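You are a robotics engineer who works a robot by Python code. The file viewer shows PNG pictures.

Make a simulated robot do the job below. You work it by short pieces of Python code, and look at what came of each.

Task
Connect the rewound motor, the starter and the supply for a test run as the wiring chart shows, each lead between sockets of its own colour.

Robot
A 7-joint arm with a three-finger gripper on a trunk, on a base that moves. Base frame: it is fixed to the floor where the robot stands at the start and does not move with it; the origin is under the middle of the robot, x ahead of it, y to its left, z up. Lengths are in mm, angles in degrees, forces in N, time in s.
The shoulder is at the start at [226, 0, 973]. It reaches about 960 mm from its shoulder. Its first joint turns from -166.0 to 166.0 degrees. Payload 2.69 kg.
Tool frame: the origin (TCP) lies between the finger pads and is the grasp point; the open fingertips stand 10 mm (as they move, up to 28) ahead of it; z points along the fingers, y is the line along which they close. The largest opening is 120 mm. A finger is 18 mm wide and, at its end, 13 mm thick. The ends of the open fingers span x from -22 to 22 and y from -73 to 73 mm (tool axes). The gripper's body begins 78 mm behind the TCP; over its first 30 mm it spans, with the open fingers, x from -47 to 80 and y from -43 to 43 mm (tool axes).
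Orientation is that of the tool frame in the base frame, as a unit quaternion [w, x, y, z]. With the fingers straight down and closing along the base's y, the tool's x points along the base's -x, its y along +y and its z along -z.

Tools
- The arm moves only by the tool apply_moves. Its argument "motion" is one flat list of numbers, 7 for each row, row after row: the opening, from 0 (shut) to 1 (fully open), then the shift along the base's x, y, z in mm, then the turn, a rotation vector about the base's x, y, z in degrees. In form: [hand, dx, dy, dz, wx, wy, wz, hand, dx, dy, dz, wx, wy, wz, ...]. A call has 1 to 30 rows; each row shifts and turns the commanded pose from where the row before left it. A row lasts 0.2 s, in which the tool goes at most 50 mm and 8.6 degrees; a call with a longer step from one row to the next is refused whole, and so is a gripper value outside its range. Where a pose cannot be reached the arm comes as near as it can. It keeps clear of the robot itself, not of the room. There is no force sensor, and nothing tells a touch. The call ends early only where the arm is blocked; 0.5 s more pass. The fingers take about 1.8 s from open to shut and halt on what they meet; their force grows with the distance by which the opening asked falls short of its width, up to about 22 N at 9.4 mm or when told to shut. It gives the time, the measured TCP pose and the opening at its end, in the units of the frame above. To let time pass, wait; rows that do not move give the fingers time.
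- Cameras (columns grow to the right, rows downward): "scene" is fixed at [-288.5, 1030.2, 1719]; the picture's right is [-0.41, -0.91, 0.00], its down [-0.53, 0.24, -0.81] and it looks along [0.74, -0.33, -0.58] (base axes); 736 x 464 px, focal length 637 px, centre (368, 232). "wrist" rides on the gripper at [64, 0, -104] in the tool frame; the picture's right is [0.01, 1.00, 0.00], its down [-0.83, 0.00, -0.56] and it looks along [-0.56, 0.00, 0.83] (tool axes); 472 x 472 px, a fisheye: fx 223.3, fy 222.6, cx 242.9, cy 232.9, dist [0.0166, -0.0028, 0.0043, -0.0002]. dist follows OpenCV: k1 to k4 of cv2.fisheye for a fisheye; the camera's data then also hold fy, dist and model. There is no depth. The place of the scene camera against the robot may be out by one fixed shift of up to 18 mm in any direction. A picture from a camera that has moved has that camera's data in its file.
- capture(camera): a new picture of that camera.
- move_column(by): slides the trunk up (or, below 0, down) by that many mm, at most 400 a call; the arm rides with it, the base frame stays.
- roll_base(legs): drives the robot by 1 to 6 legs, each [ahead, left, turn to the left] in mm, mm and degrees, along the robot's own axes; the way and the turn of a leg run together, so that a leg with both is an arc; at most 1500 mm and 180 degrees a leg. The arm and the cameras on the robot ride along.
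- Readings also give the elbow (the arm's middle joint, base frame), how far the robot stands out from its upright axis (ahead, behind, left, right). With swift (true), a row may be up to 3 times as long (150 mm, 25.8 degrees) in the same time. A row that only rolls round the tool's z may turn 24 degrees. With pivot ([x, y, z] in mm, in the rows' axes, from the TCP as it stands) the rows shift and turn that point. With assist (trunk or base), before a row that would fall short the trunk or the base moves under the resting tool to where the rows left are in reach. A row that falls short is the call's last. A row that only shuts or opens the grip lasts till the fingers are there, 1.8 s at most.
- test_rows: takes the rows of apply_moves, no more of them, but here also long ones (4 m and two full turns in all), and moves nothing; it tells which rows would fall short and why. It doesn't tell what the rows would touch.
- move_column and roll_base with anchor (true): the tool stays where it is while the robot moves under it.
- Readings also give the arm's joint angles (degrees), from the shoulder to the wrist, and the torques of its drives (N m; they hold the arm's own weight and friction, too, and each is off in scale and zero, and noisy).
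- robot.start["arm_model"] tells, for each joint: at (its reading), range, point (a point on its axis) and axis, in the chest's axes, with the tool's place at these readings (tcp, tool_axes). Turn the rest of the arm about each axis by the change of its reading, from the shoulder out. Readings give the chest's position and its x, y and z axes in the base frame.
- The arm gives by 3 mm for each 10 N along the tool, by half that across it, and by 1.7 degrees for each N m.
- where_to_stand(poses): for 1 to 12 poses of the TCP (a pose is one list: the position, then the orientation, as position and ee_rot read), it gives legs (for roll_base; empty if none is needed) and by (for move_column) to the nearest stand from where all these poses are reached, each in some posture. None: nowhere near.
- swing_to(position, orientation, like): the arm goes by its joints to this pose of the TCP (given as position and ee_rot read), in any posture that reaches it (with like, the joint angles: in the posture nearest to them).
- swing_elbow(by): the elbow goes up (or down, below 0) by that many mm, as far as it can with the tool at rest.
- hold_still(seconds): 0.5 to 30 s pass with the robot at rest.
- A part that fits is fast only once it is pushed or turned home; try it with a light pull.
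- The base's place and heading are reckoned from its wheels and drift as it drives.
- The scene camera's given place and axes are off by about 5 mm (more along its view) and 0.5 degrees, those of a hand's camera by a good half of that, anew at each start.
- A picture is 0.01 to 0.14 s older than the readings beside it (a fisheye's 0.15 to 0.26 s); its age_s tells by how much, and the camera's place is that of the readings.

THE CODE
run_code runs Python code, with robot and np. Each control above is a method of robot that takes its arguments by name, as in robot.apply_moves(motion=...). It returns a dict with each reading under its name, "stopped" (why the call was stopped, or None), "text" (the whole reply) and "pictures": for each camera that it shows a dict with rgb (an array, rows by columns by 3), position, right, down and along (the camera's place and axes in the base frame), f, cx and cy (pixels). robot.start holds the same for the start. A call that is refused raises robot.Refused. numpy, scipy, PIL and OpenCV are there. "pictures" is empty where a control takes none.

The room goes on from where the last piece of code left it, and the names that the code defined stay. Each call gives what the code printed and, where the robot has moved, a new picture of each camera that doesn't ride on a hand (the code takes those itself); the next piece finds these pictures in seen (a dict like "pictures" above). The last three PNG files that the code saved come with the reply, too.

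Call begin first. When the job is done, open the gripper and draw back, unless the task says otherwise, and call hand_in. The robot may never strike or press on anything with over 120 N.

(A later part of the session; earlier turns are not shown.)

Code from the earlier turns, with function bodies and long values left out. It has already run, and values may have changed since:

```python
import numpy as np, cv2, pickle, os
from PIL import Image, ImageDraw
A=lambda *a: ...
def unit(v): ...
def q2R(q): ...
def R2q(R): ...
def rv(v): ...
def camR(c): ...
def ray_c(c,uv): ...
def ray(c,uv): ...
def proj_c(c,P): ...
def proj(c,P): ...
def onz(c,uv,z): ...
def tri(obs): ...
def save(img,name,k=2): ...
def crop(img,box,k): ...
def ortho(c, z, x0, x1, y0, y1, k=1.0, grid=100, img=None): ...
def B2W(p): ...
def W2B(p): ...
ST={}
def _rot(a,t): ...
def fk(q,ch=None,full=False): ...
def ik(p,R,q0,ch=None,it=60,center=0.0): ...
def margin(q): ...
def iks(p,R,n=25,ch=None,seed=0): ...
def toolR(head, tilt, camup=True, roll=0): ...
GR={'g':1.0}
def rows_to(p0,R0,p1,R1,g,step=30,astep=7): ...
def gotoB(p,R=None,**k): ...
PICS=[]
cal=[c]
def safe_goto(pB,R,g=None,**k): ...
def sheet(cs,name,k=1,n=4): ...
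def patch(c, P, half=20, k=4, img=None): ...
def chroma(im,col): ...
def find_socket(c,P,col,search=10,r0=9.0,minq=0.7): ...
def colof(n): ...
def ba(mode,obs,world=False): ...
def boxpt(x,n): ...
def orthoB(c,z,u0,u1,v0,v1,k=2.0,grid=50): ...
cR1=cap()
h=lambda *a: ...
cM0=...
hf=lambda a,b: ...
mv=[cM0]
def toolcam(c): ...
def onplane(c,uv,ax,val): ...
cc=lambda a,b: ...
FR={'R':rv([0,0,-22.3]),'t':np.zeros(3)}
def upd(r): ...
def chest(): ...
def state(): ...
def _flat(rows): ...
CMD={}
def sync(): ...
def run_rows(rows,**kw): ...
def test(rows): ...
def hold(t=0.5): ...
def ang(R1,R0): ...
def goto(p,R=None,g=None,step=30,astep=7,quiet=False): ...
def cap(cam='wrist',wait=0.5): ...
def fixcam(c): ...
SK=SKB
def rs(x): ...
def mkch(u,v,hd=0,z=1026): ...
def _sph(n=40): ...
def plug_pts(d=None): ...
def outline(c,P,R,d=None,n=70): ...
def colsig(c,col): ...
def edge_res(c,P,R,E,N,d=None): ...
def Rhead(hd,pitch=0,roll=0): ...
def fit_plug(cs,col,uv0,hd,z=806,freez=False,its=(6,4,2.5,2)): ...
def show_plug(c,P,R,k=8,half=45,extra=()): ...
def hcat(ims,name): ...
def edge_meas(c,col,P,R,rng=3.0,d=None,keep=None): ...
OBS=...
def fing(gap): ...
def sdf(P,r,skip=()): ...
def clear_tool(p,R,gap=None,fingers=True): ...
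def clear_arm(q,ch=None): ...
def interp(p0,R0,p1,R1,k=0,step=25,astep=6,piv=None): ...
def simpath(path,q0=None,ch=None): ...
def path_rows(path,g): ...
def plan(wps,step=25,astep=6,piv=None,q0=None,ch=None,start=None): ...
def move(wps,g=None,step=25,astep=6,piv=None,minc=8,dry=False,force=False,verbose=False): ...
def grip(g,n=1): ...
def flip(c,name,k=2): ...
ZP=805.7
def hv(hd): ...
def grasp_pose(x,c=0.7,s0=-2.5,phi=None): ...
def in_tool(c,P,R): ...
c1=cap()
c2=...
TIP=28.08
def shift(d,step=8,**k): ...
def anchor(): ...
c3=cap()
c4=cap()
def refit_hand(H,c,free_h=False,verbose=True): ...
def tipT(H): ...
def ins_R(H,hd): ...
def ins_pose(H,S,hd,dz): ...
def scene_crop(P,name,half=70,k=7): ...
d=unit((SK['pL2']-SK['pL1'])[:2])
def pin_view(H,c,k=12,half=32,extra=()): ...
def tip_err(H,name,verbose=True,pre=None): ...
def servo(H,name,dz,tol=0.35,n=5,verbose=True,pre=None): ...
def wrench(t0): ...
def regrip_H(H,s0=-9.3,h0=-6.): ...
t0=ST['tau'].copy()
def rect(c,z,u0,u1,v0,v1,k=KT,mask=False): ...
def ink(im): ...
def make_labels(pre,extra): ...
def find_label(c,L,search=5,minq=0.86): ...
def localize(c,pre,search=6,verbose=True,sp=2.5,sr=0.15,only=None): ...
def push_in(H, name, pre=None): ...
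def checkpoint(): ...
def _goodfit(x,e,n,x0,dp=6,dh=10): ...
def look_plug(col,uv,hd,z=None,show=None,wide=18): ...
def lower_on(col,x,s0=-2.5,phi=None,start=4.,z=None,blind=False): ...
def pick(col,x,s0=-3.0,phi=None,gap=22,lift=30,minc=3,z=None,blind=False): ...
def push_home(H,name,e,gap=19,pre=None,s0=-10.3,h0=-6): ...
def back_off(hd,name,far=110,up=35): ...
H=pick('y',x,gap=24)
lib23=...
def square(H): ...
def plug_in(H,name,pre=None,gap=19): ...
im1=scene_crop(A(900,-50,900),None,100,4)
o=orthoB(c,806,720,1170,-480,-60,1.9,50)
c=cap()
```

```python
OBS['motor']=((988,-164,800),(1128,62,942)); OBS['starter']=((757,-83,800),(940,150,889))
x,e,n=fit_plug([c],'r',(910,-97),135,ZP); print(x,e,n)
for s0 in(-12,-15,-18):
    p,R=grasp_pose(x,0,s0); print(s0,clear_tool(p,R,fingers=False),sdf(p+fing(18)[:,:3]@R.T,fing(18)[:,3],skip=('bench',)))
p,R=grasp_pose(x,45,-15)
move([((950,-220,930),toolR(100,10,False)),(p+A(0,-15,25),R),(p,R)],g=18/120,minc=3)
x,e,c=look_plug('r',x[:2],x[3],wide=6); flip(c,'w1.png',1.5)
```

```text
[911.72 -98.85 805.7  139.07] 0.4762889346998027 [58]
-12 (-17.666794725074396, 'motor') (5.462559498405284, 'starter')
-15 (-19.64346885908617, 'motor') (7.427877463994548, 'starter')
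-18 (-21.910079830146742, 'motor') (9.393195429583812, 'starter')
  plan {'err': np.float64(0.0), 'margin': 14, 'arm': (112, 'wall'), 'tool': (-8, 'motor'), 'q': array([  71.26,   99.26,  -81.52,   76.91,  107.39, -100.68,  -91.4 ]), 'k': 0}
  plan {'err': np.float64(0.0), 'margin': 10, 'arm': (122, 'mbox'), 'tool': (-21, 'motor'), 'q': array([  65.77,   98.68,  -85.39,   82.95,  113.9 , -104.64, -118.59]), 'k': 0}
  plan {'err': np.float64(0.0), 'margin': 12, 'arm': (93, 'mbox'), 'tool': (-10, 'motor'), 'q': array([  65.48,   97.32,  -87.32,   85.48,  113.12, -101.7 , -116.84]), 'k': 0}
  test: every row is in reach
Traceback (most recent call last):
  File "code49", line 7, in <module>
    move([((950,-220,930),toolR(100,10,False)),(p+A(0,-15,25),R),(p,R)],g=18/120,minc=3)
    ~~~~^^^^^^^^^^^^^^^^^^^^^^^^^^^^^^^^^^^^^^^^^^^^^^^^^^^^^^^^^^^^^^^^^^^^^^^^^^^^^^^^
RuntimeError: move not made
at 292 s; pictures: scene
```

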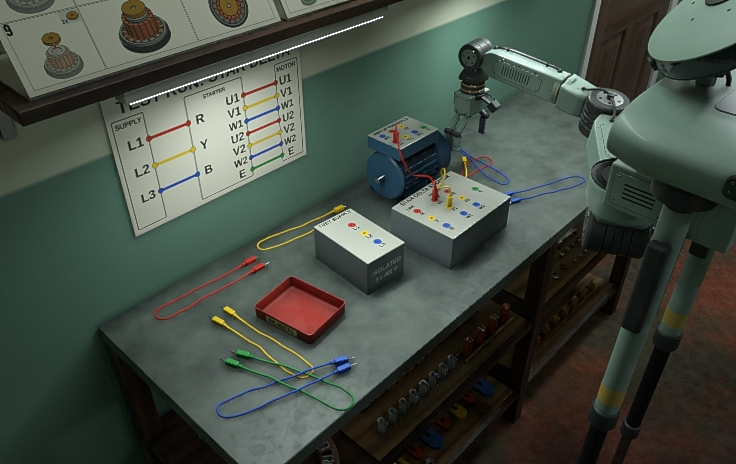

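```python
print('shaft',tri([(cal[2],h(574,622)),(cM0,hf(438,744)),(mv[1],hf(396,716))]))
lib24=r'''
_sdf0=sdf
OBS.pop('motor',None); OBS['foot']=((990,-100,800),(1130,20,816))
MOT=dict(u=1060.,z=876.,r=70.,v0=-164.,v1=45.)
def sdf(P,r,skip=()):
    b=_sdf0(P,r,skip)
    d=np.stack([np.hypot(P[:,0]-MOT['u'],P[:,2]-MOT['z'])-MOT['r'],np.maximum(MOT['v0']-P[:,1],P[:,1]-MOT['v1'])],1)
    s=np.linalg.norm(np.clip(d,0,None),axis=1)+np.clip(d.max(1),None,0)-r
    return min(b,(float(s.min()),'motor'))
'''
open('lib.py','a').write(lib24); exec(lib24)
im=Image.fromarray(cR1['rgb']).resize((944,944)); dr=ImageDraw.Draw(im)
for v in (-164,):
    for a in np.radians(np.arange(0,360,8)):
        q=(proj(cR1,A(MOT['u']+MOT['r']*np.cos(a),v,MOT['z']+MOT['r']*np.sin(a)))+.5)*2; dr.ellipse([q[0]-1,q[1]-1,q[0]+1,q[1]+1],fill=(255,0,0))
im.crop((480,380,800,700)).save('w1.png')
for phi in (0,5,10):
    p,R=grasp_pose(x,0,-16,phi); print(phi,clear_tool(p,R,fingers=False),sdf(p+fing(18)[:,:3]@R.T,fing(18)[:,3],skip=('bench',)))
```

```text
shaft (array([1054.81,   64.07,  880.65]), [0.32679442630070615, 0.4647086352226599, 0.2895817509270764])
0 (12.890844219488898, 'motor') (-4.586974160039493, 'starter')
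5 (2.7651168060636593, 'motor') (1.5613695723129553, 'starter')
10 (-6.299261161488211, 'motor') (5.970256847008486, 'starter')
at 292 s; pictures: w1.png
```

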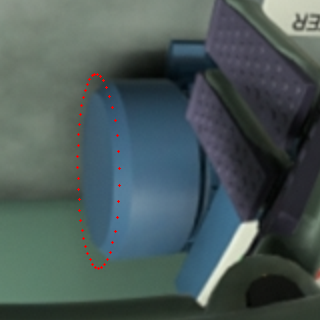

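```python
MOT.update(u=1055.,z=880.,r=65.,v0=-163.); OBS['shaft']=((1048,40,873),(1062,68,888))
res_=[]
for s0 in(-18,-22,-26):
  for dy in(0,-10,-20):
    for phi in(0,5):
      for lean in(0,5,10):
        F=x[:3]+s0*hv(x[3]); R=rv(hv(x[3]+dy)*-lean)@toolR(x[3]+dy,phi,False); F=A(F[0],F[1],800.8+22*np.sin(np.radians(phi))+22*np.sin(np.radians(lean))); p=F-TIP*R[:,2]
        a=clear_tool(p,R,fingers=False)[0]; b=sdf(p+fing(17)[:,:3]@R.T,fing(17)[:,3],skip=('bench',))[0]; res_.append((round(min(a,b),1),s0,dy,phi,lean,round(a),round(b),round(F[2],1)))
print(sorted(res_,reverse=True)[:8]); print([r for r in res_ if r[4]==0 and r[0]>3])
```

```text
[(19.2, -26, -20, 5, 10, 26, 19, np.float64(806.5)), (17.0, -26, -10, 5, 10, 21, 17, np.float64(806.5)), (16.3, -22, -20, 5, 10, 28, 16, np.float64(806.5)), (16.1, -26, -20, 5, 5, 16, 19, np.float64(804.6)), (16.1, -26, -20, 0, 10, 21, 16, np.float64(804.6)), (15.9, -22, -20, 5, 5, 19, 16, np.float64(804.6)), (15.1, -26, 0, 5, 10, 17, 15, np.float64(806.5)), (14.3, -26, -10, 0, 10, 24, 14, np.float64(804.6))]
[(7.7, -18, -10, 5, 0, 9, 8, np.float64(802.7)), (6.0, -18, -20, 0, 0, 17, 6, np.float64(800.8)), (11.3, -18, -20, 5, 0, 12, 11, np.float64(802.7)), (5.3, -22, -10, 0, 0, 13, 5, np.float64(800.8)), (6.2, -22, -10, 5, 0, 6, 11, np.float64(802.7)), (9.8, -22, -20, 0, 0, 14, 10, np.float64(800.8)), (9.1, -22, -20, 5, 0, 9, 15, np.float64(802.7)), (4.6, -26, 0, 0, 0, 6, 5, np.float64(800.8)), (9.1, -26, -10, 0, 0, 10, 9, np.float64(800.8)), (3.5, -26, -10, 5, 0, 3, 15, np.float64(802.7)), (11.4, -26, -20, 0, 0, 11, 14, np.float64(800.8)), (6.3, -26, -20, 5, 0, 6, 18, np.float64(802.7))]
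at 292 s; pictures: none, as the robot has not moved
```

```python
F=x[:3]-19*hv(x[3]); R=toolR(x[3]-18,5,False); F[2]=801.2+22*np.sin(np.radians(5)); p=F-TIP*R[:,2]
move([((960,-240,900),toolR(40,0,False)),((900,-220,930),toolR(110,5,False)),(p+A(-10,-15,60),R),(p+A(0,0,25),R)],g=20/120,minc=4)
c1=cap(); d=p+A(0,0,25)-ST['p']; print(d)
shift(d+A(0,0,-20)); t0=ST['tau'].copy(); c2=cap(); shift((0,0,-5),step=3); hold(); print(wrench(t0),ST['p']-p)
grip(0); hold(); c3=cap(); print(ST['gap'])
shift((8,-10,25)); c4=cap(); print(ST['gap'])
hcat([crop(k['rgb'],(150,90,340,330),2.4) for k in (c1,c2,c3,c4)],'w1.png')
```

```text
plan {'err': np.float64(0.0), 'margin': 18, 'arm': (116, 'wall'), 'tool': (0, 'motor'), 'q': array([ 71.29,  98.99, -84.81,  80.66,  98.08, -96.52, -30.  ]), 'k': 0}
  plan {'err': np.float64(0.0), 'margin': 16, 'arm': (132, 'shelf'), 'tool': (44, 'motor'), 'q': array([ 79.56, 100.89, -81.05,  90.67, 106.14, -99.27, -96.65]), 'k': 0}
  plan {'err': np.float64(0.0), 'margin': 17, 'arm': (126, 'mbox'), 'tool': (8, 'motor'), 'q': array([ 73.27,  99.05, -83.86,  98.71, 104.9 , -95.04, -94.57]), 'k': 0}
  plan {'err': np.float64(0.0), 'margin': 21, 'arm': (88, 'mbox'), 'tool': (-9, 'motor'), 'q': array([ 71.1 ,  96.59, -86.86,  99.1 , 102.  , -92.3 , -92.81]), 'k': 0}
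  test: every row is in reach
Traceback (most recent call last):
  File "code52", line 3, in <module>
    move([((960,-240,900),toolR(40,0,False)),((900,-220,930),toolR(110,5,False)),(p+A(-10,-15,60),R),(p+A(0,0,25),R)],g=20/120,minc=4)
    ~~~~^^^^^^^^^^^^^^^^^^^^^^^^^^^^^^^^^^^^^^^^^^^^^^^^^^^^^^^^^^^^^^^^^^^^^^^^^^^^^^^^^^^^^^^^^^^^^^^^^^^^^^^^^^^^^^^^^^^^^^^^^^^^^^
RuntimeError: move not made
at 292 s; pictures: scene
```

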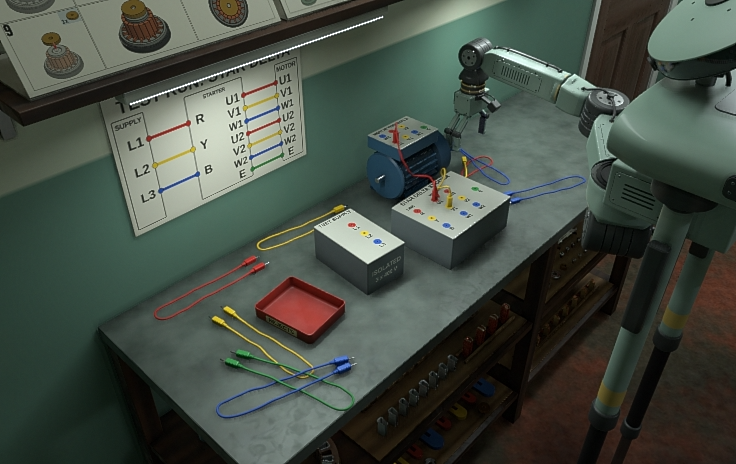

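```python
grip(20/120); hold()
move([((960,-240,900),toolR(40,0,False)),((900,-220,930),toolR(110,5,False)),(p+A(-10,-15,60),R),(p+A(0,0,25),R)],g=20/120,minc=4)
c1=cap(); d=p+A(0,0,25)-ST['p']; print(d)
shift(d+A(0,0,-20)); c2=cap(); t0=ST['tau'].copy(); shift((0,0,-5),step=3); hold(); print(wrench(t0),ST['p']-p)
grip(0); hold(); c3=cap(); print(ST['gap'])
shift((5,-12,25)); c4=cap(); print(ST['gap'])
hcat([crop(k['rgb'],(150,90,340,330),2.2) for k in (c1,c2,c3,c4)],'w1.png')
```

```text
[ 3.43 -2.73  0.89]
[-4.45  0.83  8.14] [-0.27 -1.7   4.81]
0.0
0.0
at 307 s; pictures: scene, w1.png
```

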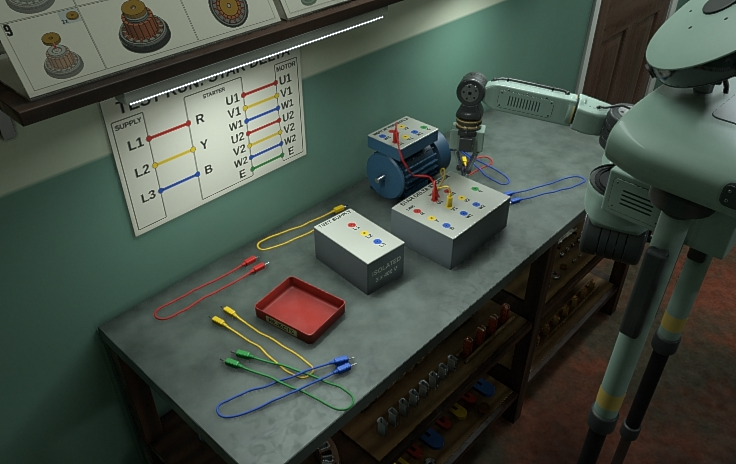

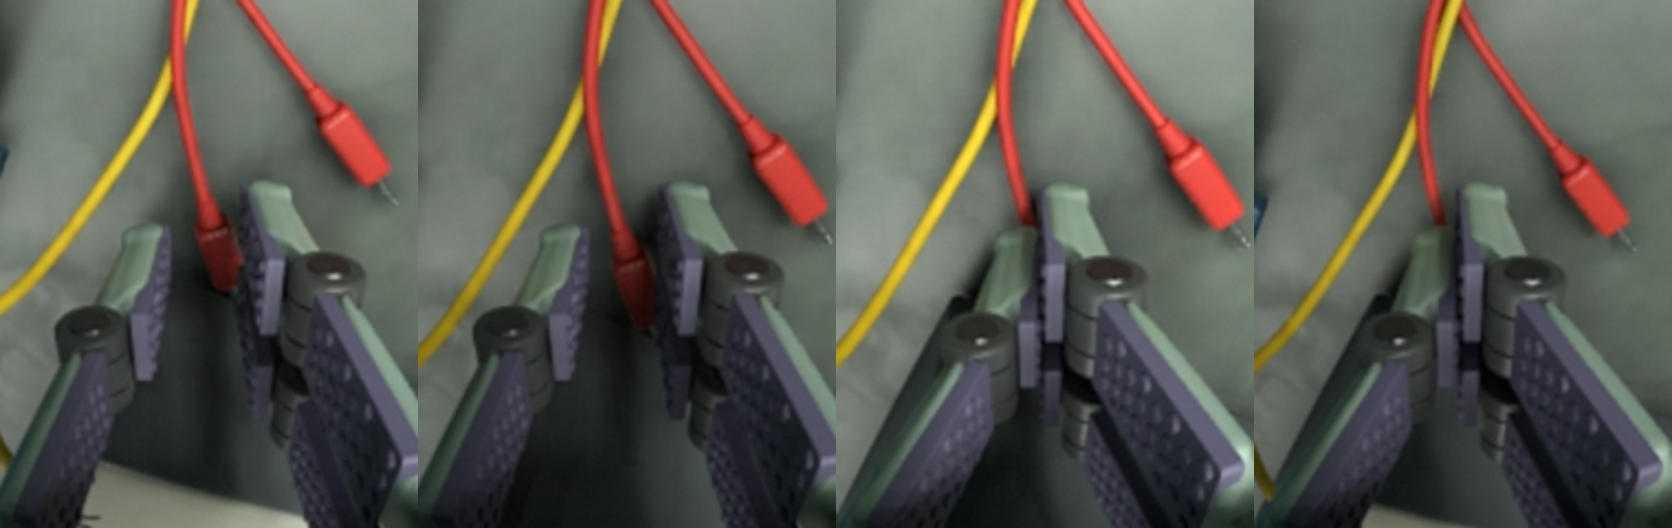

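```python
grip(24/120); shift((0,-5,0)); c=cap(); CMD['p']=ST['p'].copy()
x,e,n=fit_plug([c],'r',x[:2],x[3],ZP); print(x,e,n)
show_plug(c,x[:3],Rhead(x[3]),5,60).save('w1.png')
for s0,dy,phi in[(-15,-8,5),(-15,-12,5),(-12,-12,5),(-18,-10,5),(-15,-10,7)]:
    F=x[:3]+s0*hv(x[3]); R=toolR(x[3]+dy,phi,False); F[2]=801.2+22*np.sin(np.radians(phi)); p=F-TIP*R[:,2]
    print(s0,dy,phi,clear_tool(p,R,fingers=False),clear_tool(p+A(0,0,15),R,fingers=False),sdf(p+fing(22)[:,:3]@R.T,fing(22)[:,3],skip=('bench',)))
```

```text
[913.08 -99.2  805.7  139.92] 0.4500199806979864 [54]
-15 -8 5 (7.960397800246849, 'motor') (16.676226955809767, 'motor') (3.6539526926467687, 'starter')
-15 -12 5 (10.023567150814714, 'motor') (17.44269001535666, 'motor') (5.268083442138469, 'starter')
-12 -12 5 (12.101058974914281, 'motor') (19.36200250515833, 'motor') (2.7573891754017694, 'starter')
-18 -10 5 (7.515314336479861, 'motor') (15.134460268369153, 'motor') (7.104990582731158, 'starter')
-15 -10 7 (6.926617018814667, 'motor') (14.462472833636369, 'motor') (6.165393875167563, 'starter')
at 309 s; pictures: scene, w1.png
```

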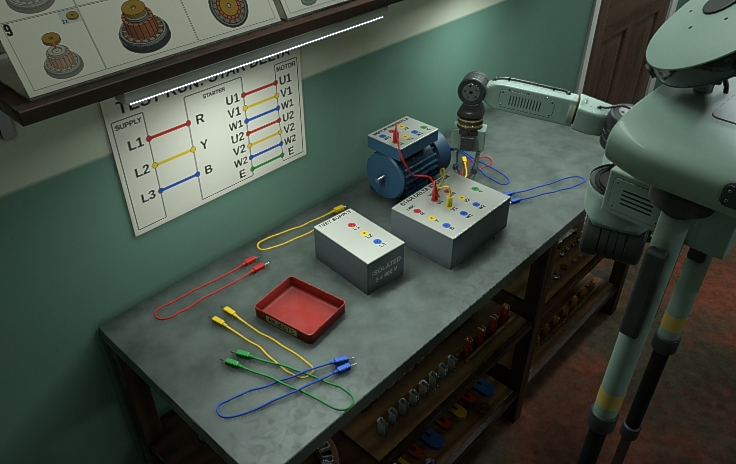

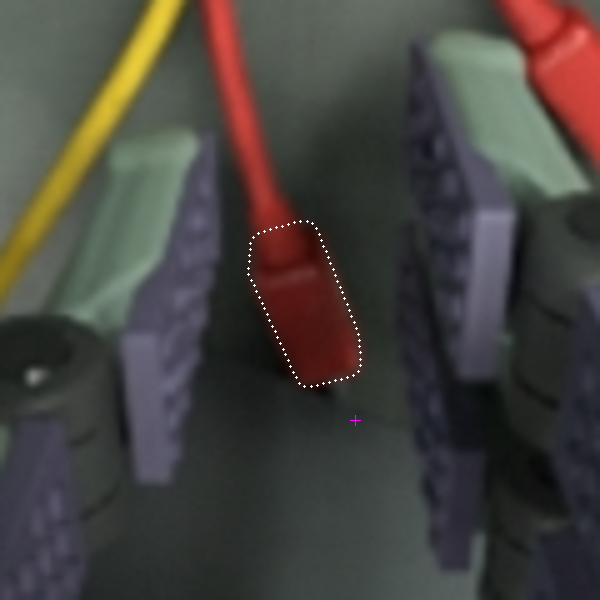

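```python
R=toolR(x[3]-10,6,False); F=x[:3]-16*hv(x[3])+2*R[:,1]; F[2]=801.2+22*np.sin(np.radians(6)); p=F-TIP*R[:,2]
move([(p+A(0,0,16),R)],g=22/120,minc=3); c1=cap(); y,e,n=fit_plug([c1],'r',x[:2],x[3],ZP); print(y,ST['p']-p)
t0=ST['tau'].copy(); shift(p+A(0,0,6)+np.r_[y[:2]-x[:2],0]-ST['p'],step=5); c2=cap(); print(wrench(t0),ST['p']-p)
assert wrench(t0)[2]<4
shift((0,0,-6),step=3); hold(); print(wrench(t0),ST['p']-p)
grip(0); hold(); c3=cap(); print(ST['gap'])
shift((5,-12,25)); c4=cap(); print(ST['gap'])
hcat([crop(k['rgb'],(170,120,320,290),2.2) for k in (c1,c2,c3,c4)],'w1.png')
```

```text
[ 913.83 -102.08  805.7   138.32] [ 1.21 -1.98 14.77]
[-0.09  0.11  0.04] [ 0.84 -1.28  6.57]
[-0.13 -0.03  0.09] [ 0.59 -0.86  0.27]
11.9
11.9
at 317 s; pictures: scene, w1.png
```

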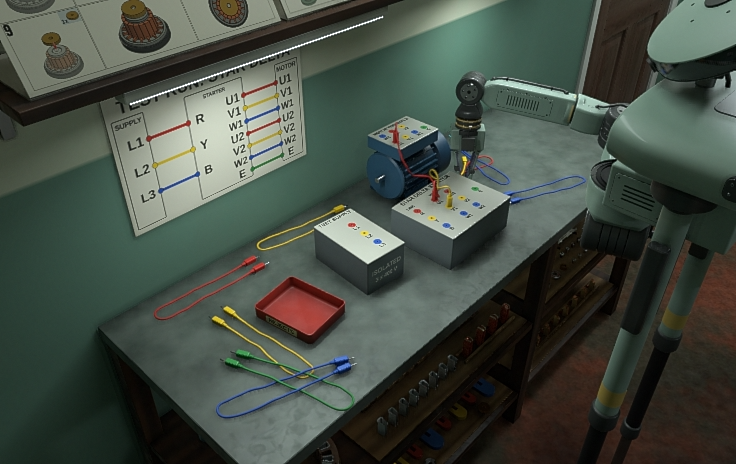

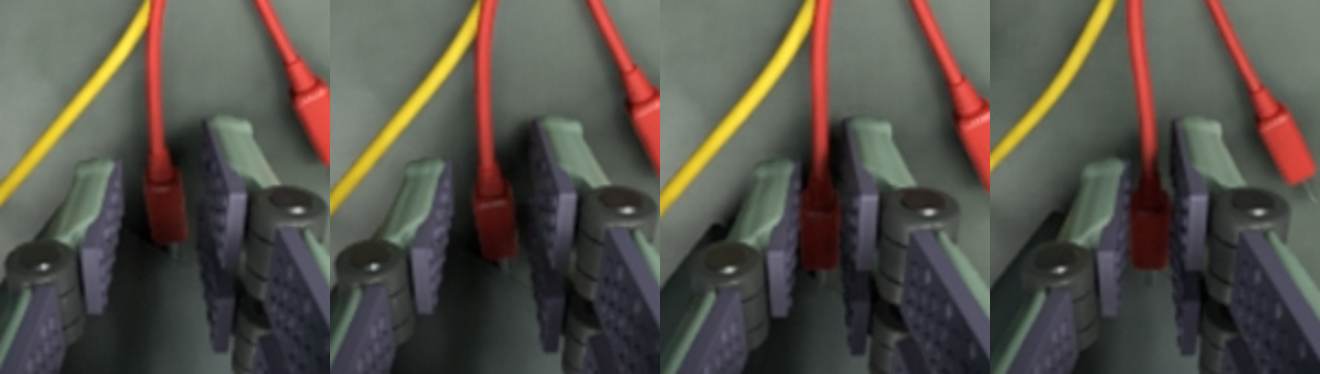

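```python
def tipto(u,v,z,hd,phi=6): 
    R=toolR(hd,phi,False); return A(u,v,z+22*np.sin(np.radians(phi)))-TIP*R[:,2],R
move([tipto(925,-160,855,105),tipto(965,-205,855,70),tipto(1030,-222,835,30),tipto(1058,-224,812,12)],step=15,astep=5,minc=3)
hold(); shift(A(0,0,tipto(0,0,801.6,12)[0][2]-ST['p'][2]),step=4); grip(22/120); shift((0,0,40))
move([((1020,-255,905),toolR(0,0,False))],g=60/120); hold(0.5)
c=cap(); orthoB(c,804,860,1170,-380,-60,3,50).save('w1.png')
```

```text
at 329 s; pictures: scene, w1.png
```

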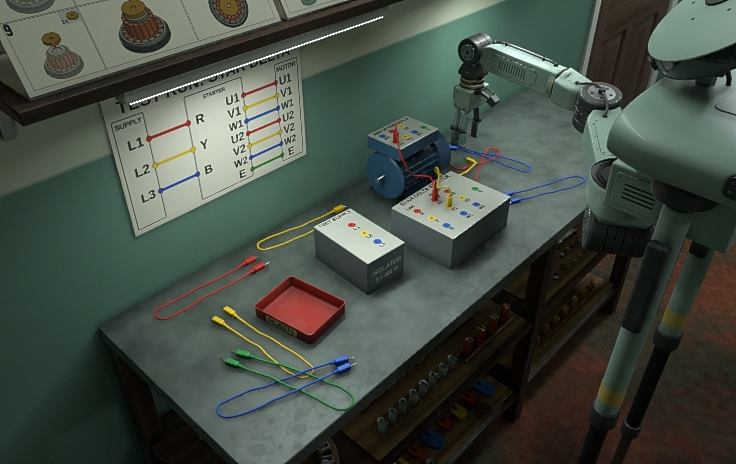

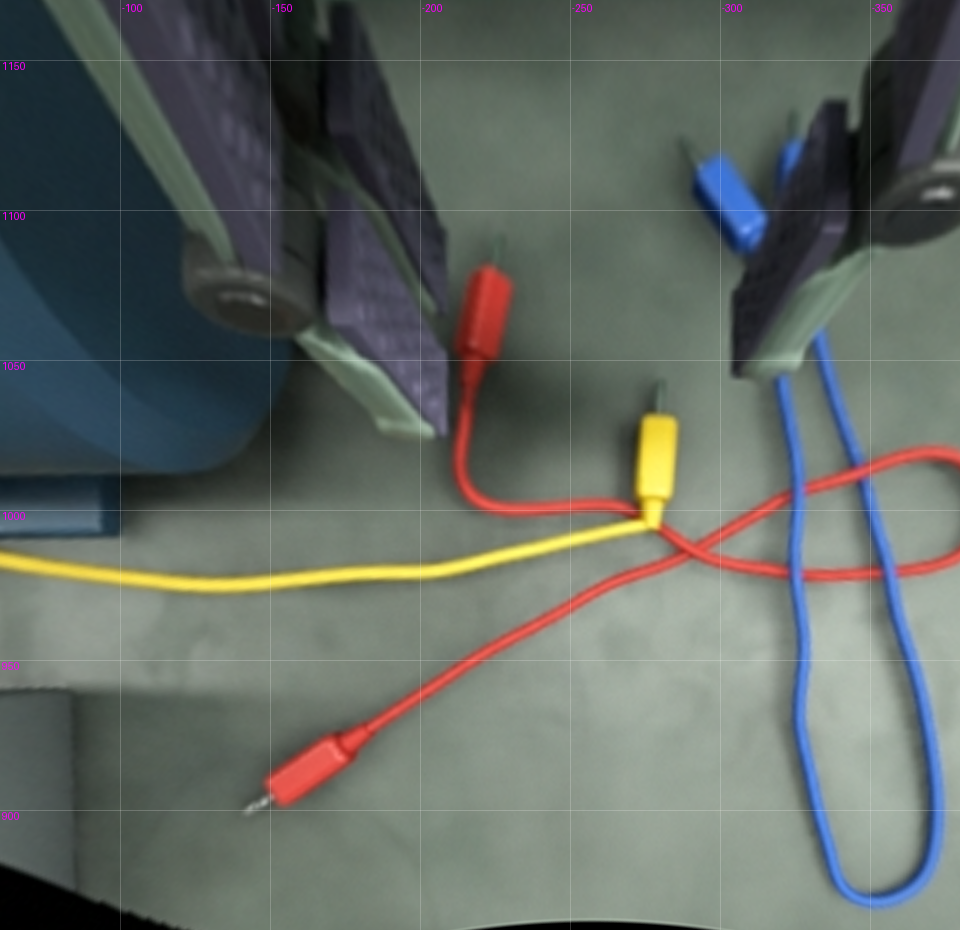

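```python
lib25=r'''
def tipto(u,v,z,hd,phi=0):
    R=toolR(hd,phi,False); return A(u,v,z+22*np.sin(np.radians(phi)))-TIP*R[:,2],R
def grab(col,x,s0=0,phi=0,gap=24,zt=801.5,dy=0,lat=0,look=True):
    # a plain grasp for shifting a plug on the bench
    def pose(x,up):
        F=x[:2]+s0*hv(x[3])[:2]+lat*hv(x[3]+90)[:2]; return tipto(F[0],F[1],zt+up,x[3]+dy,phi)
    if abs(ST['gap']-gap)>2: grip(gap/120)
    move([pose(x,22)],minc=3)
    if look: x,e,c=look_plug(col,x[:2],x[3],wide=7)
    else: hold()
    p,R=pose(x,6); t0=ST['tau'].copy(); goto(CMD['p']+p-ST['p'],R,step=6); hold(); F=wrench(t0)[2]
    if F>4: shift((0,0,15)); raise RuntimeError('early touch %.1f'%F)
    shift((0,0,pose(x,0)[0][2]-ST['p'][2]),step=3); grip(0); hold(); shift((0,0,20)); c=cap()
    print('  grabbed, gap',ST['gap']); crop(c['rgb'],(170,120,320,290),2.5).save('pick.png')
    if not 10<ST['gap']<13.5: raise RuntimeError('gap')
    CMD['p']=ST['p'].copy()
def lay(u,v,hd,phi=0,zt=801.8,gap=24,up=40):
    move([tipto(u,v,zt+10,hd,phi)],step=15,astep=5,minc=3); hold()
    shift((0,0,tipto(u,v,zt,hd,phi)[0][2]-ST['p'][2]),step=4); grip(gap/120); shift((0,0,up))
'''
open('lib.py','a').write(lib25); exec(lib25)
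x,e,n=fit_plug([c],'y',(1016,-279),-3,ZP); print(x,e,n)
grab('y',x,s0=11)
move([tipto(985,-280,835,-35),tipto(935,-280,825,-85)],step=15,astep=5)
lay(925,-285,-88)
p,R=grasp_pose(A(925,-274,ZP,-88),40); move([(p,R)]); x,e,c=look_plug('y',(925,-274),-88); flip(c,'w1.png',1.5)
```

```text
[1016.02 -278.41  805.7    -4.51] 0.3607340632434257 [56]
  plug [1016.67 -278.12  805.7    -3.96] 0.38 [56]
  grabbed, gap 12.0
  plug [ 923.41 -265.73  805.7   -96.92] 0.29 [55]
at 347 s; pictures: scene, pick.png, w1.png
```

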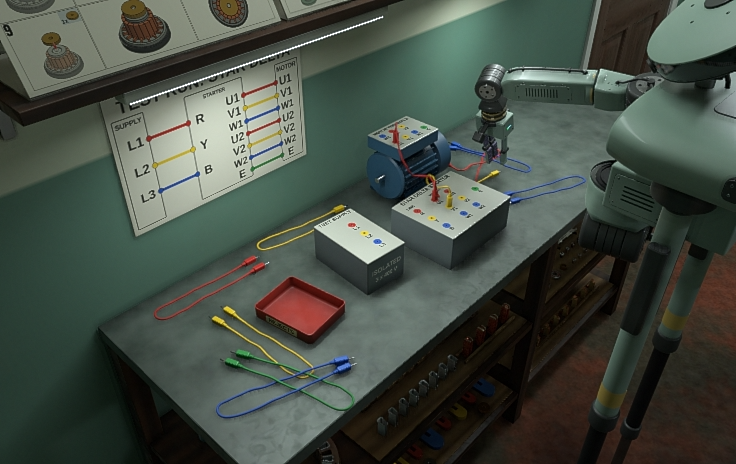

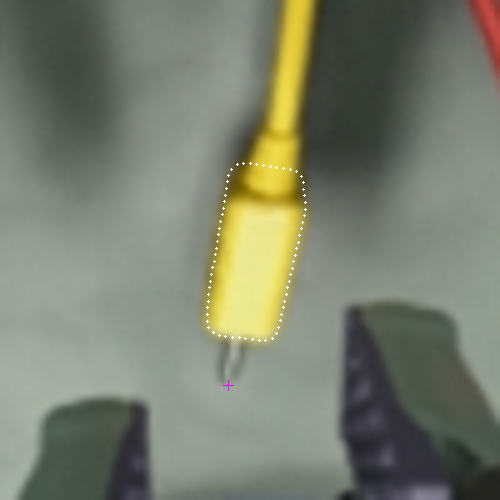

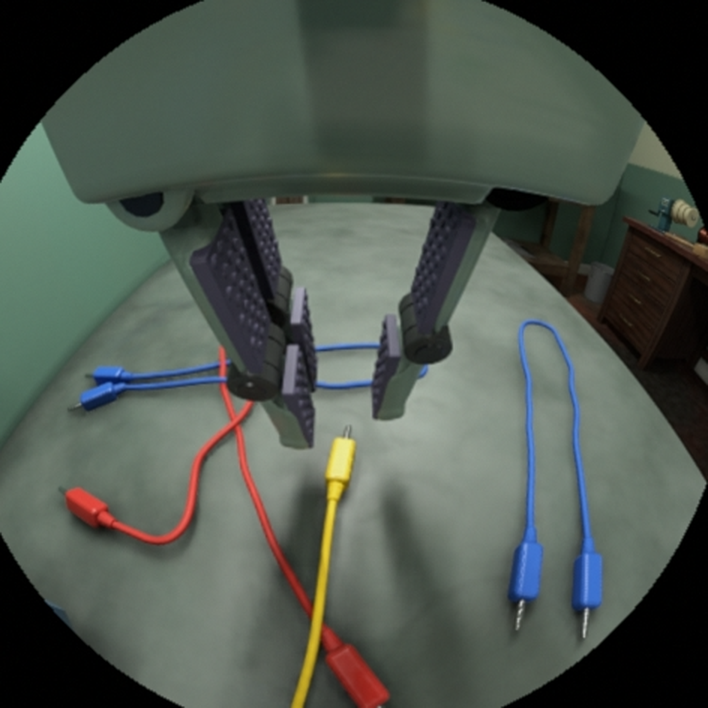

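```python
H=square(pick('y',x)); pi,Ri=ins_pose(H,SK['mV1'],78,35)
move([(CMD['p']+A(10,10,90),None),((990,-220,1040),Ri),(pi+A(0,-20,10),Ri),(pi,Ri)],step=20,astep=5)
e,cl=tip_err(H,'mV1'); hcat([crop(cl['rgb'][::-1,::-1].copy(),(60,100,420,400),1.8),scene_crop(A(950,0,940),None,85,4)],'w1.png'); os.remove('pick.png')
```

```text
plug [ 923.99 -265.39  805.7   -96.99] 0.47 [55]
  touch [(0.12, 6.0)] clear 0 tip z 800.5 plug in tool [-1.47 -0.48 29.66] yaw 0.3
refit ds,dy,dyaw [ 2.22 -0.23 -0.4 ] rms 0.86 54 P [-3.57 -0.23 30.35] axis [-0.95 -0.01  0.31]
  loc mV1 mW1 mw1 d [-0.43 -1.16 -0.89 -0.02  0.01  0.03] sd [0.23 0.41 0.88] chi 0.27
  tip-socket [-2.13 -0.88 34.57] tau [-0.22 26.02  8.39  3.11  2.04  0.6  -0.04]
at 365 s; pictures: scene, w1.png
```

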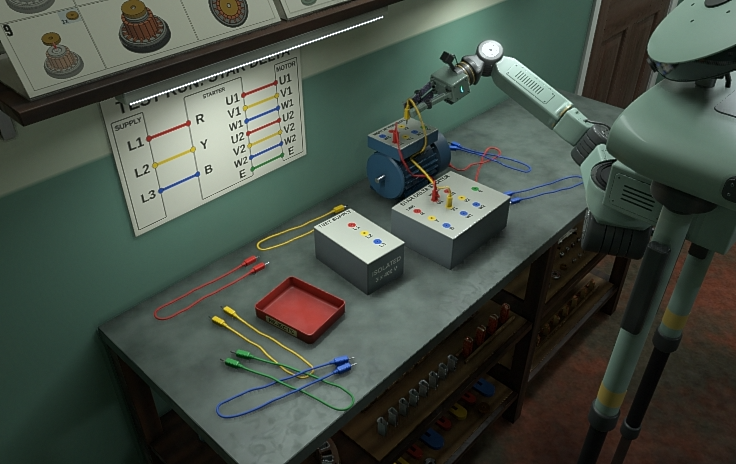

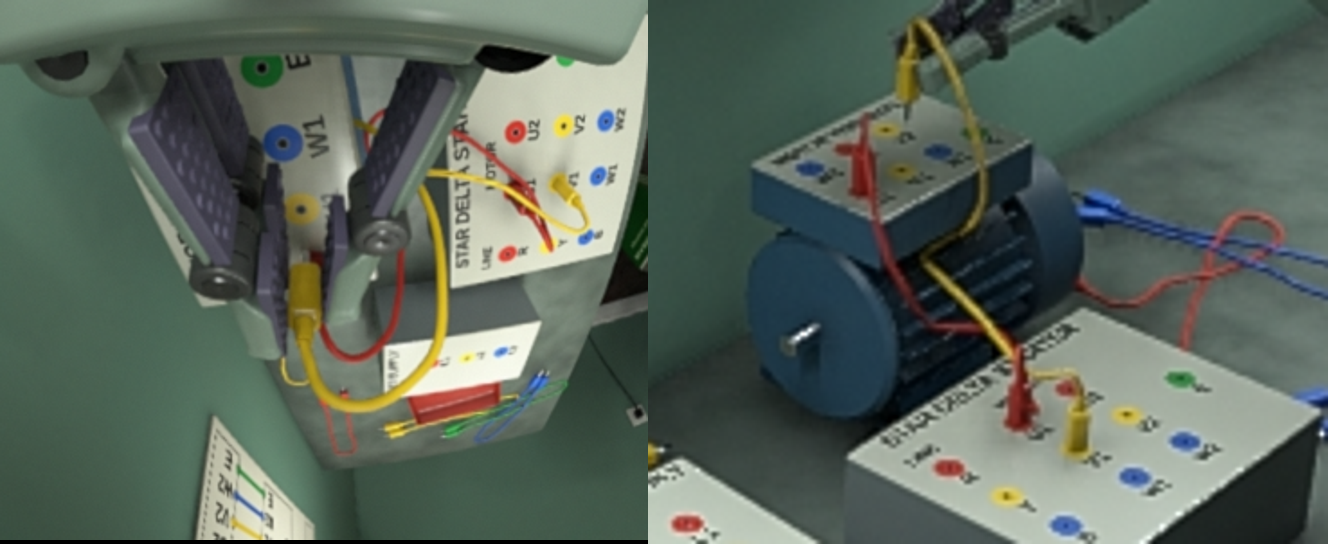

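```python
plug_in(H,'mV1'); back_off(78,'mV1',130,35)
hcat([Image.open('home.png').copy(),scene_crop(A(950,0,940),None,75,3)],'home.png')
```

```text
over mV1 [-0.34 -0.6   3.76] marks 7 sd [0.13 0.13 0.28]
  in: room 10.6 last [-14.38   0.18  -0.15  -9.93   9.9    7.  ] entry [-2.38 -0.66  0.3  -2.04  1.3   8.  ]
  home: gap 12.6 from -10.1 travel,F [[0.1, 4.2], [-0.0, 8.4], [-0.7, 10.9], [-3.7, 8.7], [-4.9, 10.2], [-4.8, 14.6], [-4.9, 19.4]] => depth 14.9 finger over panel 1.4 pull -0.1 moved -0.03
at 405 s; pictures: scene, home.png
```

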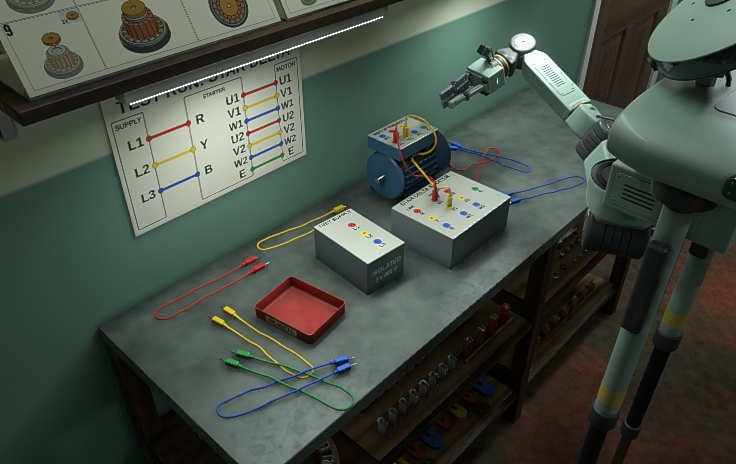

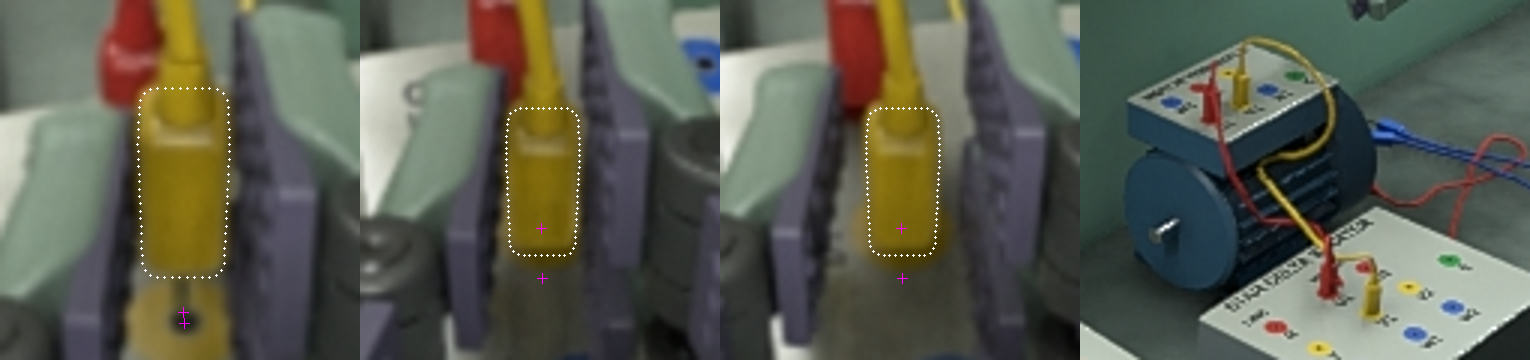

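```python
lib26=r'''
def register(pre='s',search=14):
    c=cap(); cl=localize(c,pre,search=search,sp=10)
    if cl['n']<4: raise RuntimeError('few marks')
    Rz=rv([0,0,cl['dx'][5]]); t=cl['tp']-Rz@c['tp']; t[2]=0
    FR['R']=Rz@FR['R']; FR['t']=Rz@FR['t']+t; upd(ST['r']); sync(); checkpoint(); return cl
def drive(du,dv,dh=0,**k):
    b=ST['base']; a=np.radians(b[2]); leg=[float(du*np.cos(a)+dv*np.sin(a)),float(-du*np.sin(a)+dv*np.cos(a)),float(dh)]
    r=upd(robot.roll_base(legs=[leg],**k)); hold(); sync(); return r
'''
open('lib.py','a').write(lib26); exec(lib26)
move([((900,-200,1050),toolR(60,30)),((830,-150,1040),toolR(0,0,False)),((820,60,1050),toolR(0,0,False))],g=60/120)
drive(15,-170); state()
move([((850,-20,1020),toolR(0,0,False))]); cl=register(); state(); localize(cap(),'sm'); flip(PICS[-1],'w1.png',1.6)
```

```text
t 416.3 p [ 832.09 -113.96 1051.4 ] z [ 0. -0. -1.] x [-1.    0.02 -0.  ] gap 59.2 q [  66.2  114.9  -62.5  115.5  124.7 -101.5   59.3] elbow [ 622.77 -397.44 1195.7 ] base [ 247.99 -112.95   -0.4 ] chest 1029.3
  loc sW2 sW1 sB sV2 sU2 sR sw2 sw1 sb sv2 su2 sr sy t6 t7 d [ 0.31  4.24 -0.94 -0.08 -0.05  0.12] sd [0.29 0.25 0.25] chi 0.41
t 418.2 p [ 850.03  -16.11 1019.9 ] z [-0.  0. -1.] x [-1. -0.  0.] gap 59.2 q [ 50.1 114.4 -68.7 113.7 121.2 -97.7  69.7] elbow [ 701.95 -344.18 1190.6 ] base [ 248.5  -110.     -0.28] chest 1028.4
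  loc sW2 sW1 sB sV2 sU2 sR sw2 sw1 sb sv2 su2 sr sy t6 t7 mu1 mv1 d [ 0.31 -0.1  -0.92 -0.09 -0.04  0.02] sd [0.25 0.22 0.23] chi 0.44
at 419 s; pictures: scene, w1.png
```

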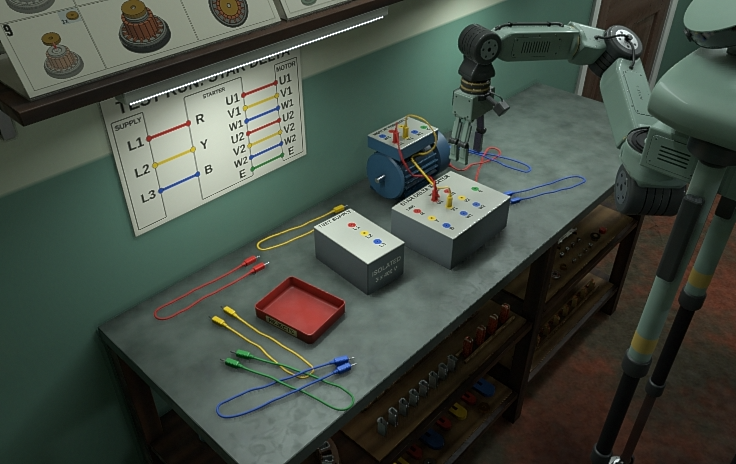

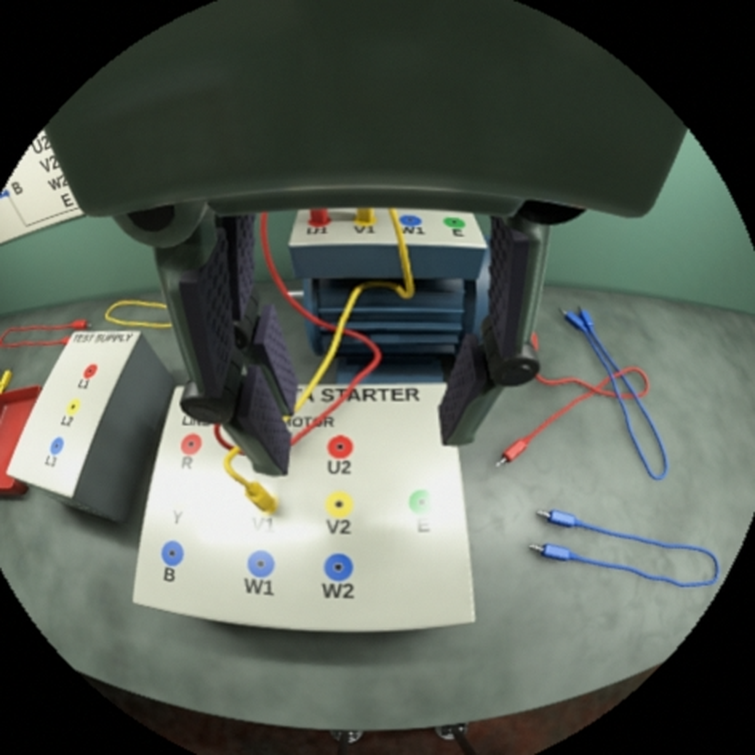

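```python
move([((850,-250,1000),toolR(-45,0,False)),tipto(875,-345,850,-90)],g=22/120)
c=cap(); orthoB(c,802,830,950,-410,-290,5,10).save('w1.png')
```

```text
at 424 s; pictures: scene, w1.png
```

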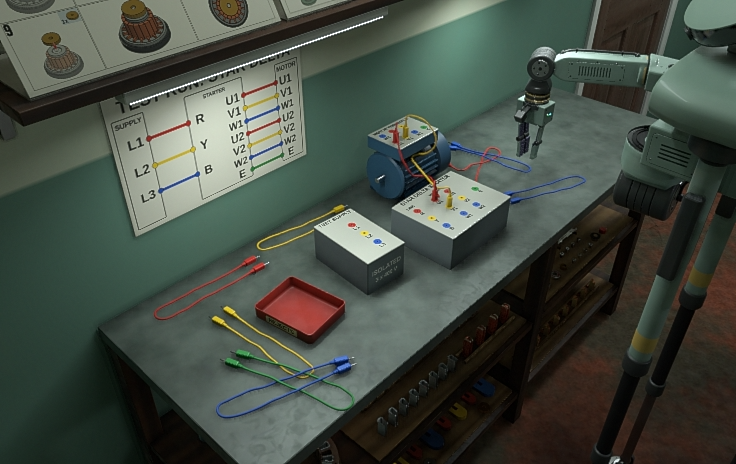

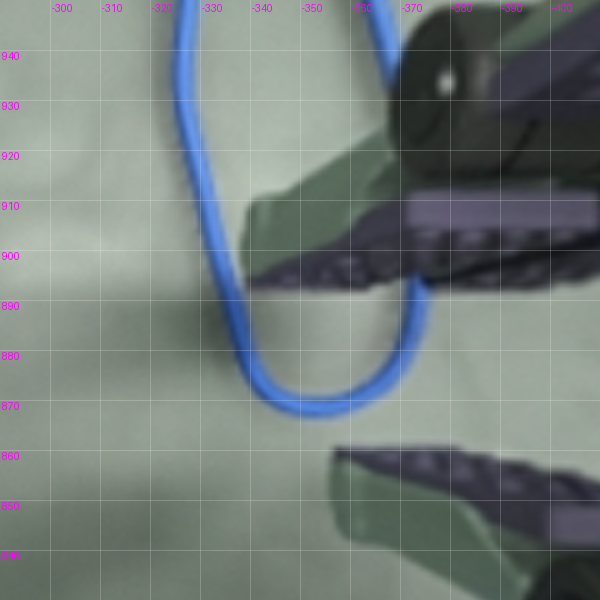

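```python
move([tipto(869,-354,850,0),tipto(869,-354,825,90)],g=18/120); hold()
p,R=tipto(869.5,-354,806,90); goto(CMD['p']+p-ST['p'],R,step=6); hold(); t0=ST['tau'].copy(); shift((0,0,tipto(0,0,800.2,90)[0][2]-ST['p'][2]),step=3); hold(); print(wrench(t0))
grip(0); hold(); print(ST['gap']); CMD['p']=ST['p'].copy()
move([tipto(865,-365,880,90),tipto(835,-440,960,60)],step=12,astep=4); print(ST['gap'])
im1=scene_crop(A(950,-380,860),None,70,6)
move([tipto(830,-560,960,20)],step=12,astep=4)
hcat([im1,scene_crop(A(950,-430,860),None,70,6)],'w1.png')
```

```text
[-0.07 -0.81  1.13]
3.7
3.7
at 443 s; pictures: scene, w1.png
```

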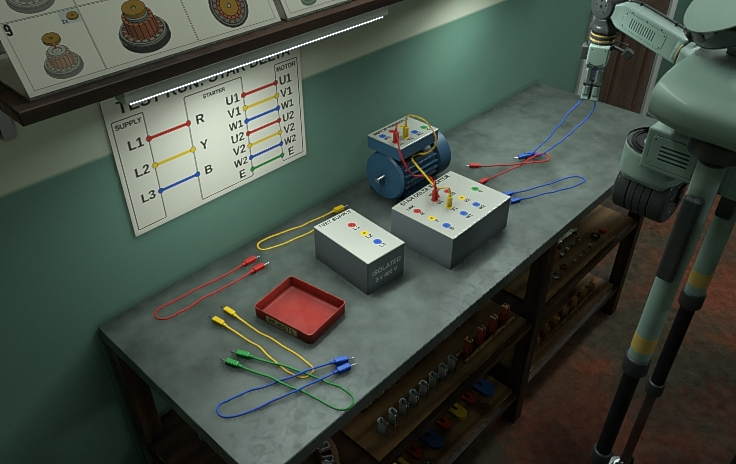

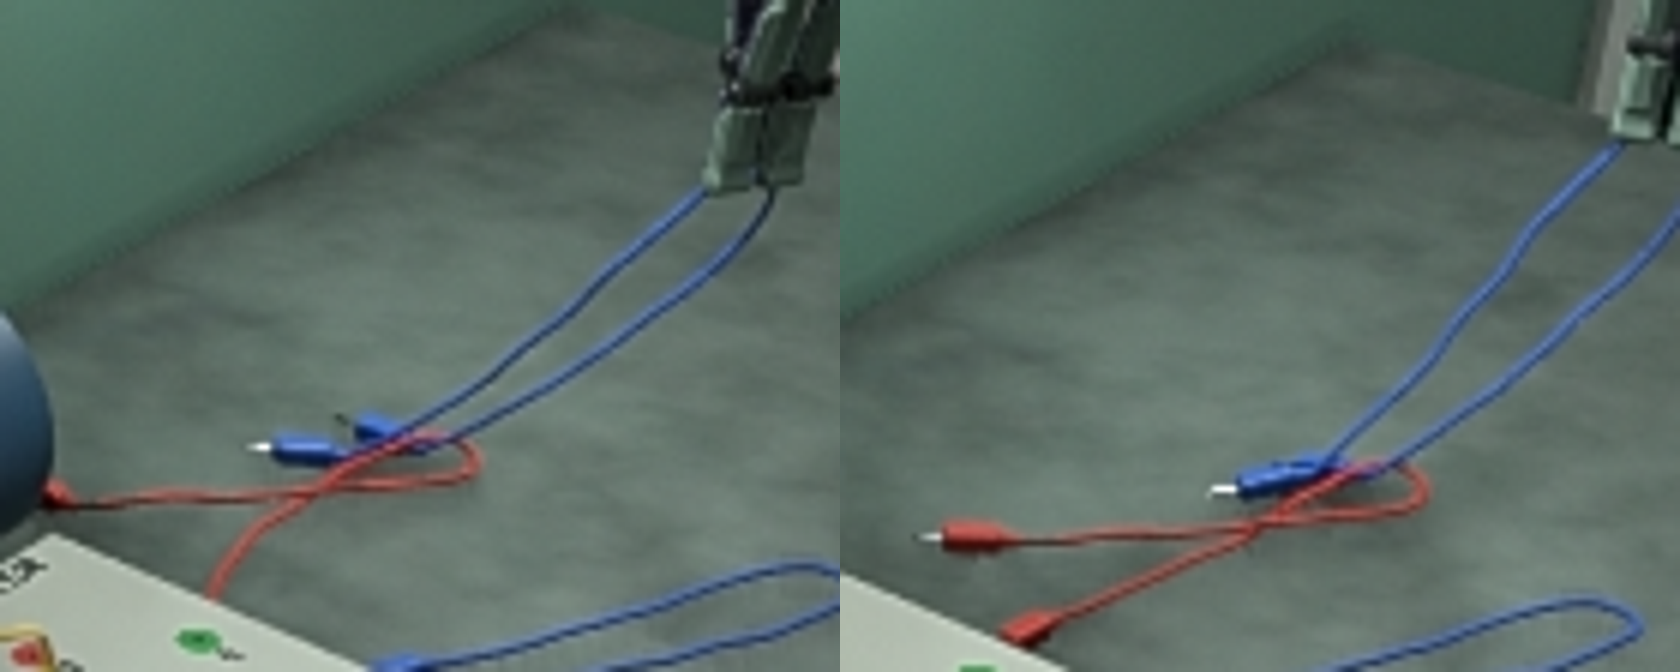

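```python
R=rv([0,-40,0])@toolR(20,0,False)
move([(A(905,-480,1050)-TIP*R[:,2],R)],step=12,astep=4); hold(1); im1=scene_crop(A(930,-440,860),None,60,5)
move([(A(905,-490,1120)-TIP*R[:,2],R)],step=10,astep=4); hold(1.5)
hcat([im1,scene_crop(A(930,-440,880),None,60,5)],'w1.png'); print(ST['gap'])
```

```text
3.7
at 451 s; pictures: scene, w1.png
```

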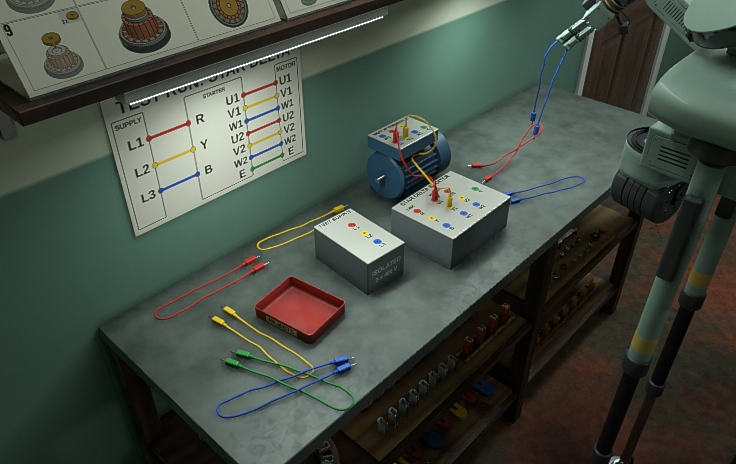

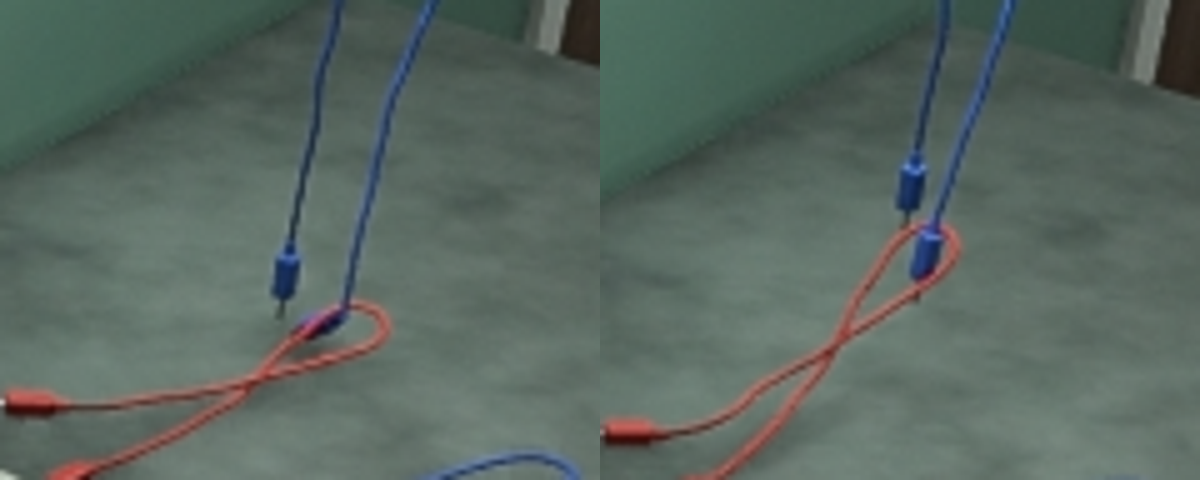

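```python
shift((-45,35,0),step=12); hold(1); im1=scene_crop(A(900,-420,880),None,60,5)
g=GR['g']; run_rows([[g,-25,0,0,0,0,0],[g,25,0,0,0,0,0],[g,-25,0,0,0,0,0],[g,25,0,0,0,0,0]]); hold(2)
hcat([im1,scene_crop(A(900,-420,880),None,60,5)],'w1.png'); print(ST['gap'])
```

```text
3.7
at 457 s; pictures: scene, w1.png
```

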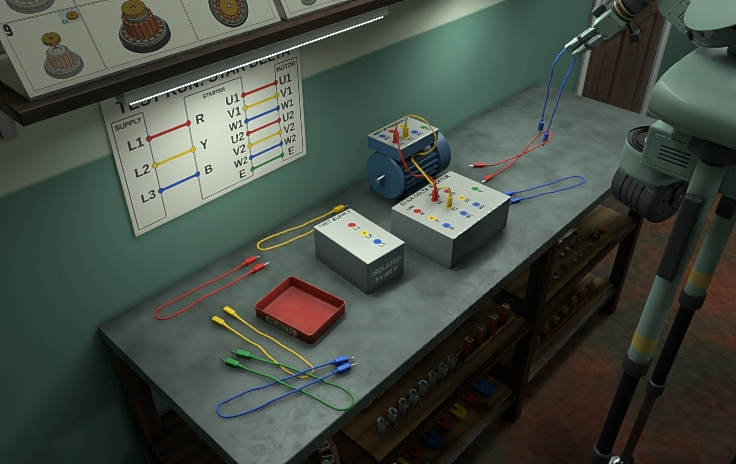

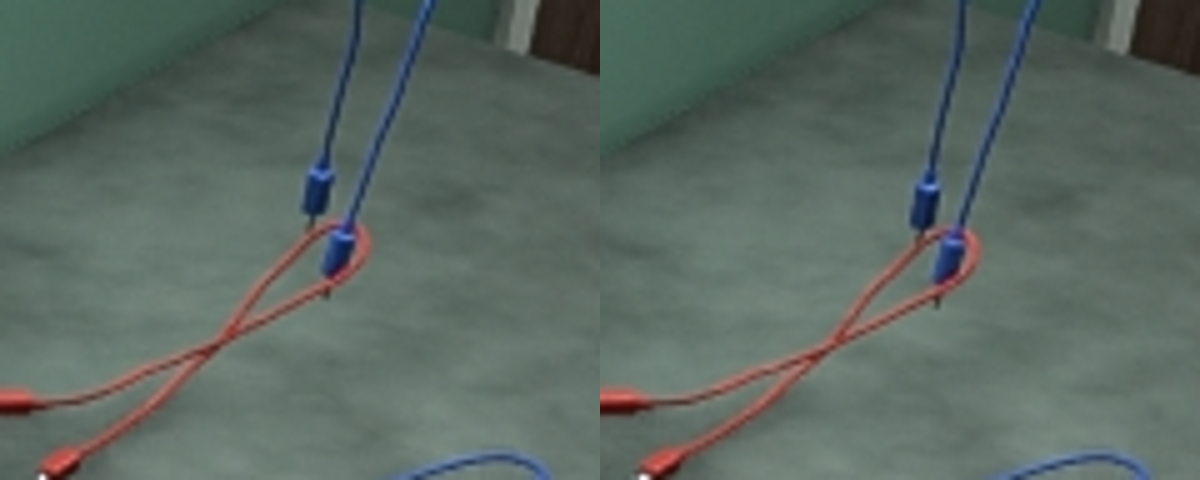

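```python
sc=cap('scene',0); u0=proj(sc,A(900,-420,880)); o=A(int(u0[0])-60,int(u0[1])-48)
for n,q in [('tip2',(937-600,305)),('tip1',(920-600,243))]:
    uv=o+(A(q)+.5)/5-.5; print(n,[onz(sc,uv,z).round() for z in (830,860,890)])
tp=ST['p']+ST['R']@A(0,0,TIP); print(tp)
shift((10,0,-45),step=10); im0=scene_crop(A(900,-420,850),None,50,5)
shift((75,-10,-70),step=10); hold(0.5); im1=scene_crop(A(900,-420,850),None,50,5)
hcat([im0,im1],'w1.png')
```

```text
tip2 [array([ 892., -456.,  830.]), array([ 866., -404.,  860.]), array([ 839., -352.,  890.])]
tip1 [array([ 941., -516.,  830.]), array([ 913., -462.,  860.]), array([ 885., -408.,  890.])]
[ 860.23 -454.3  1120.79]
at 462 s; pictures: scene, w1.png
```

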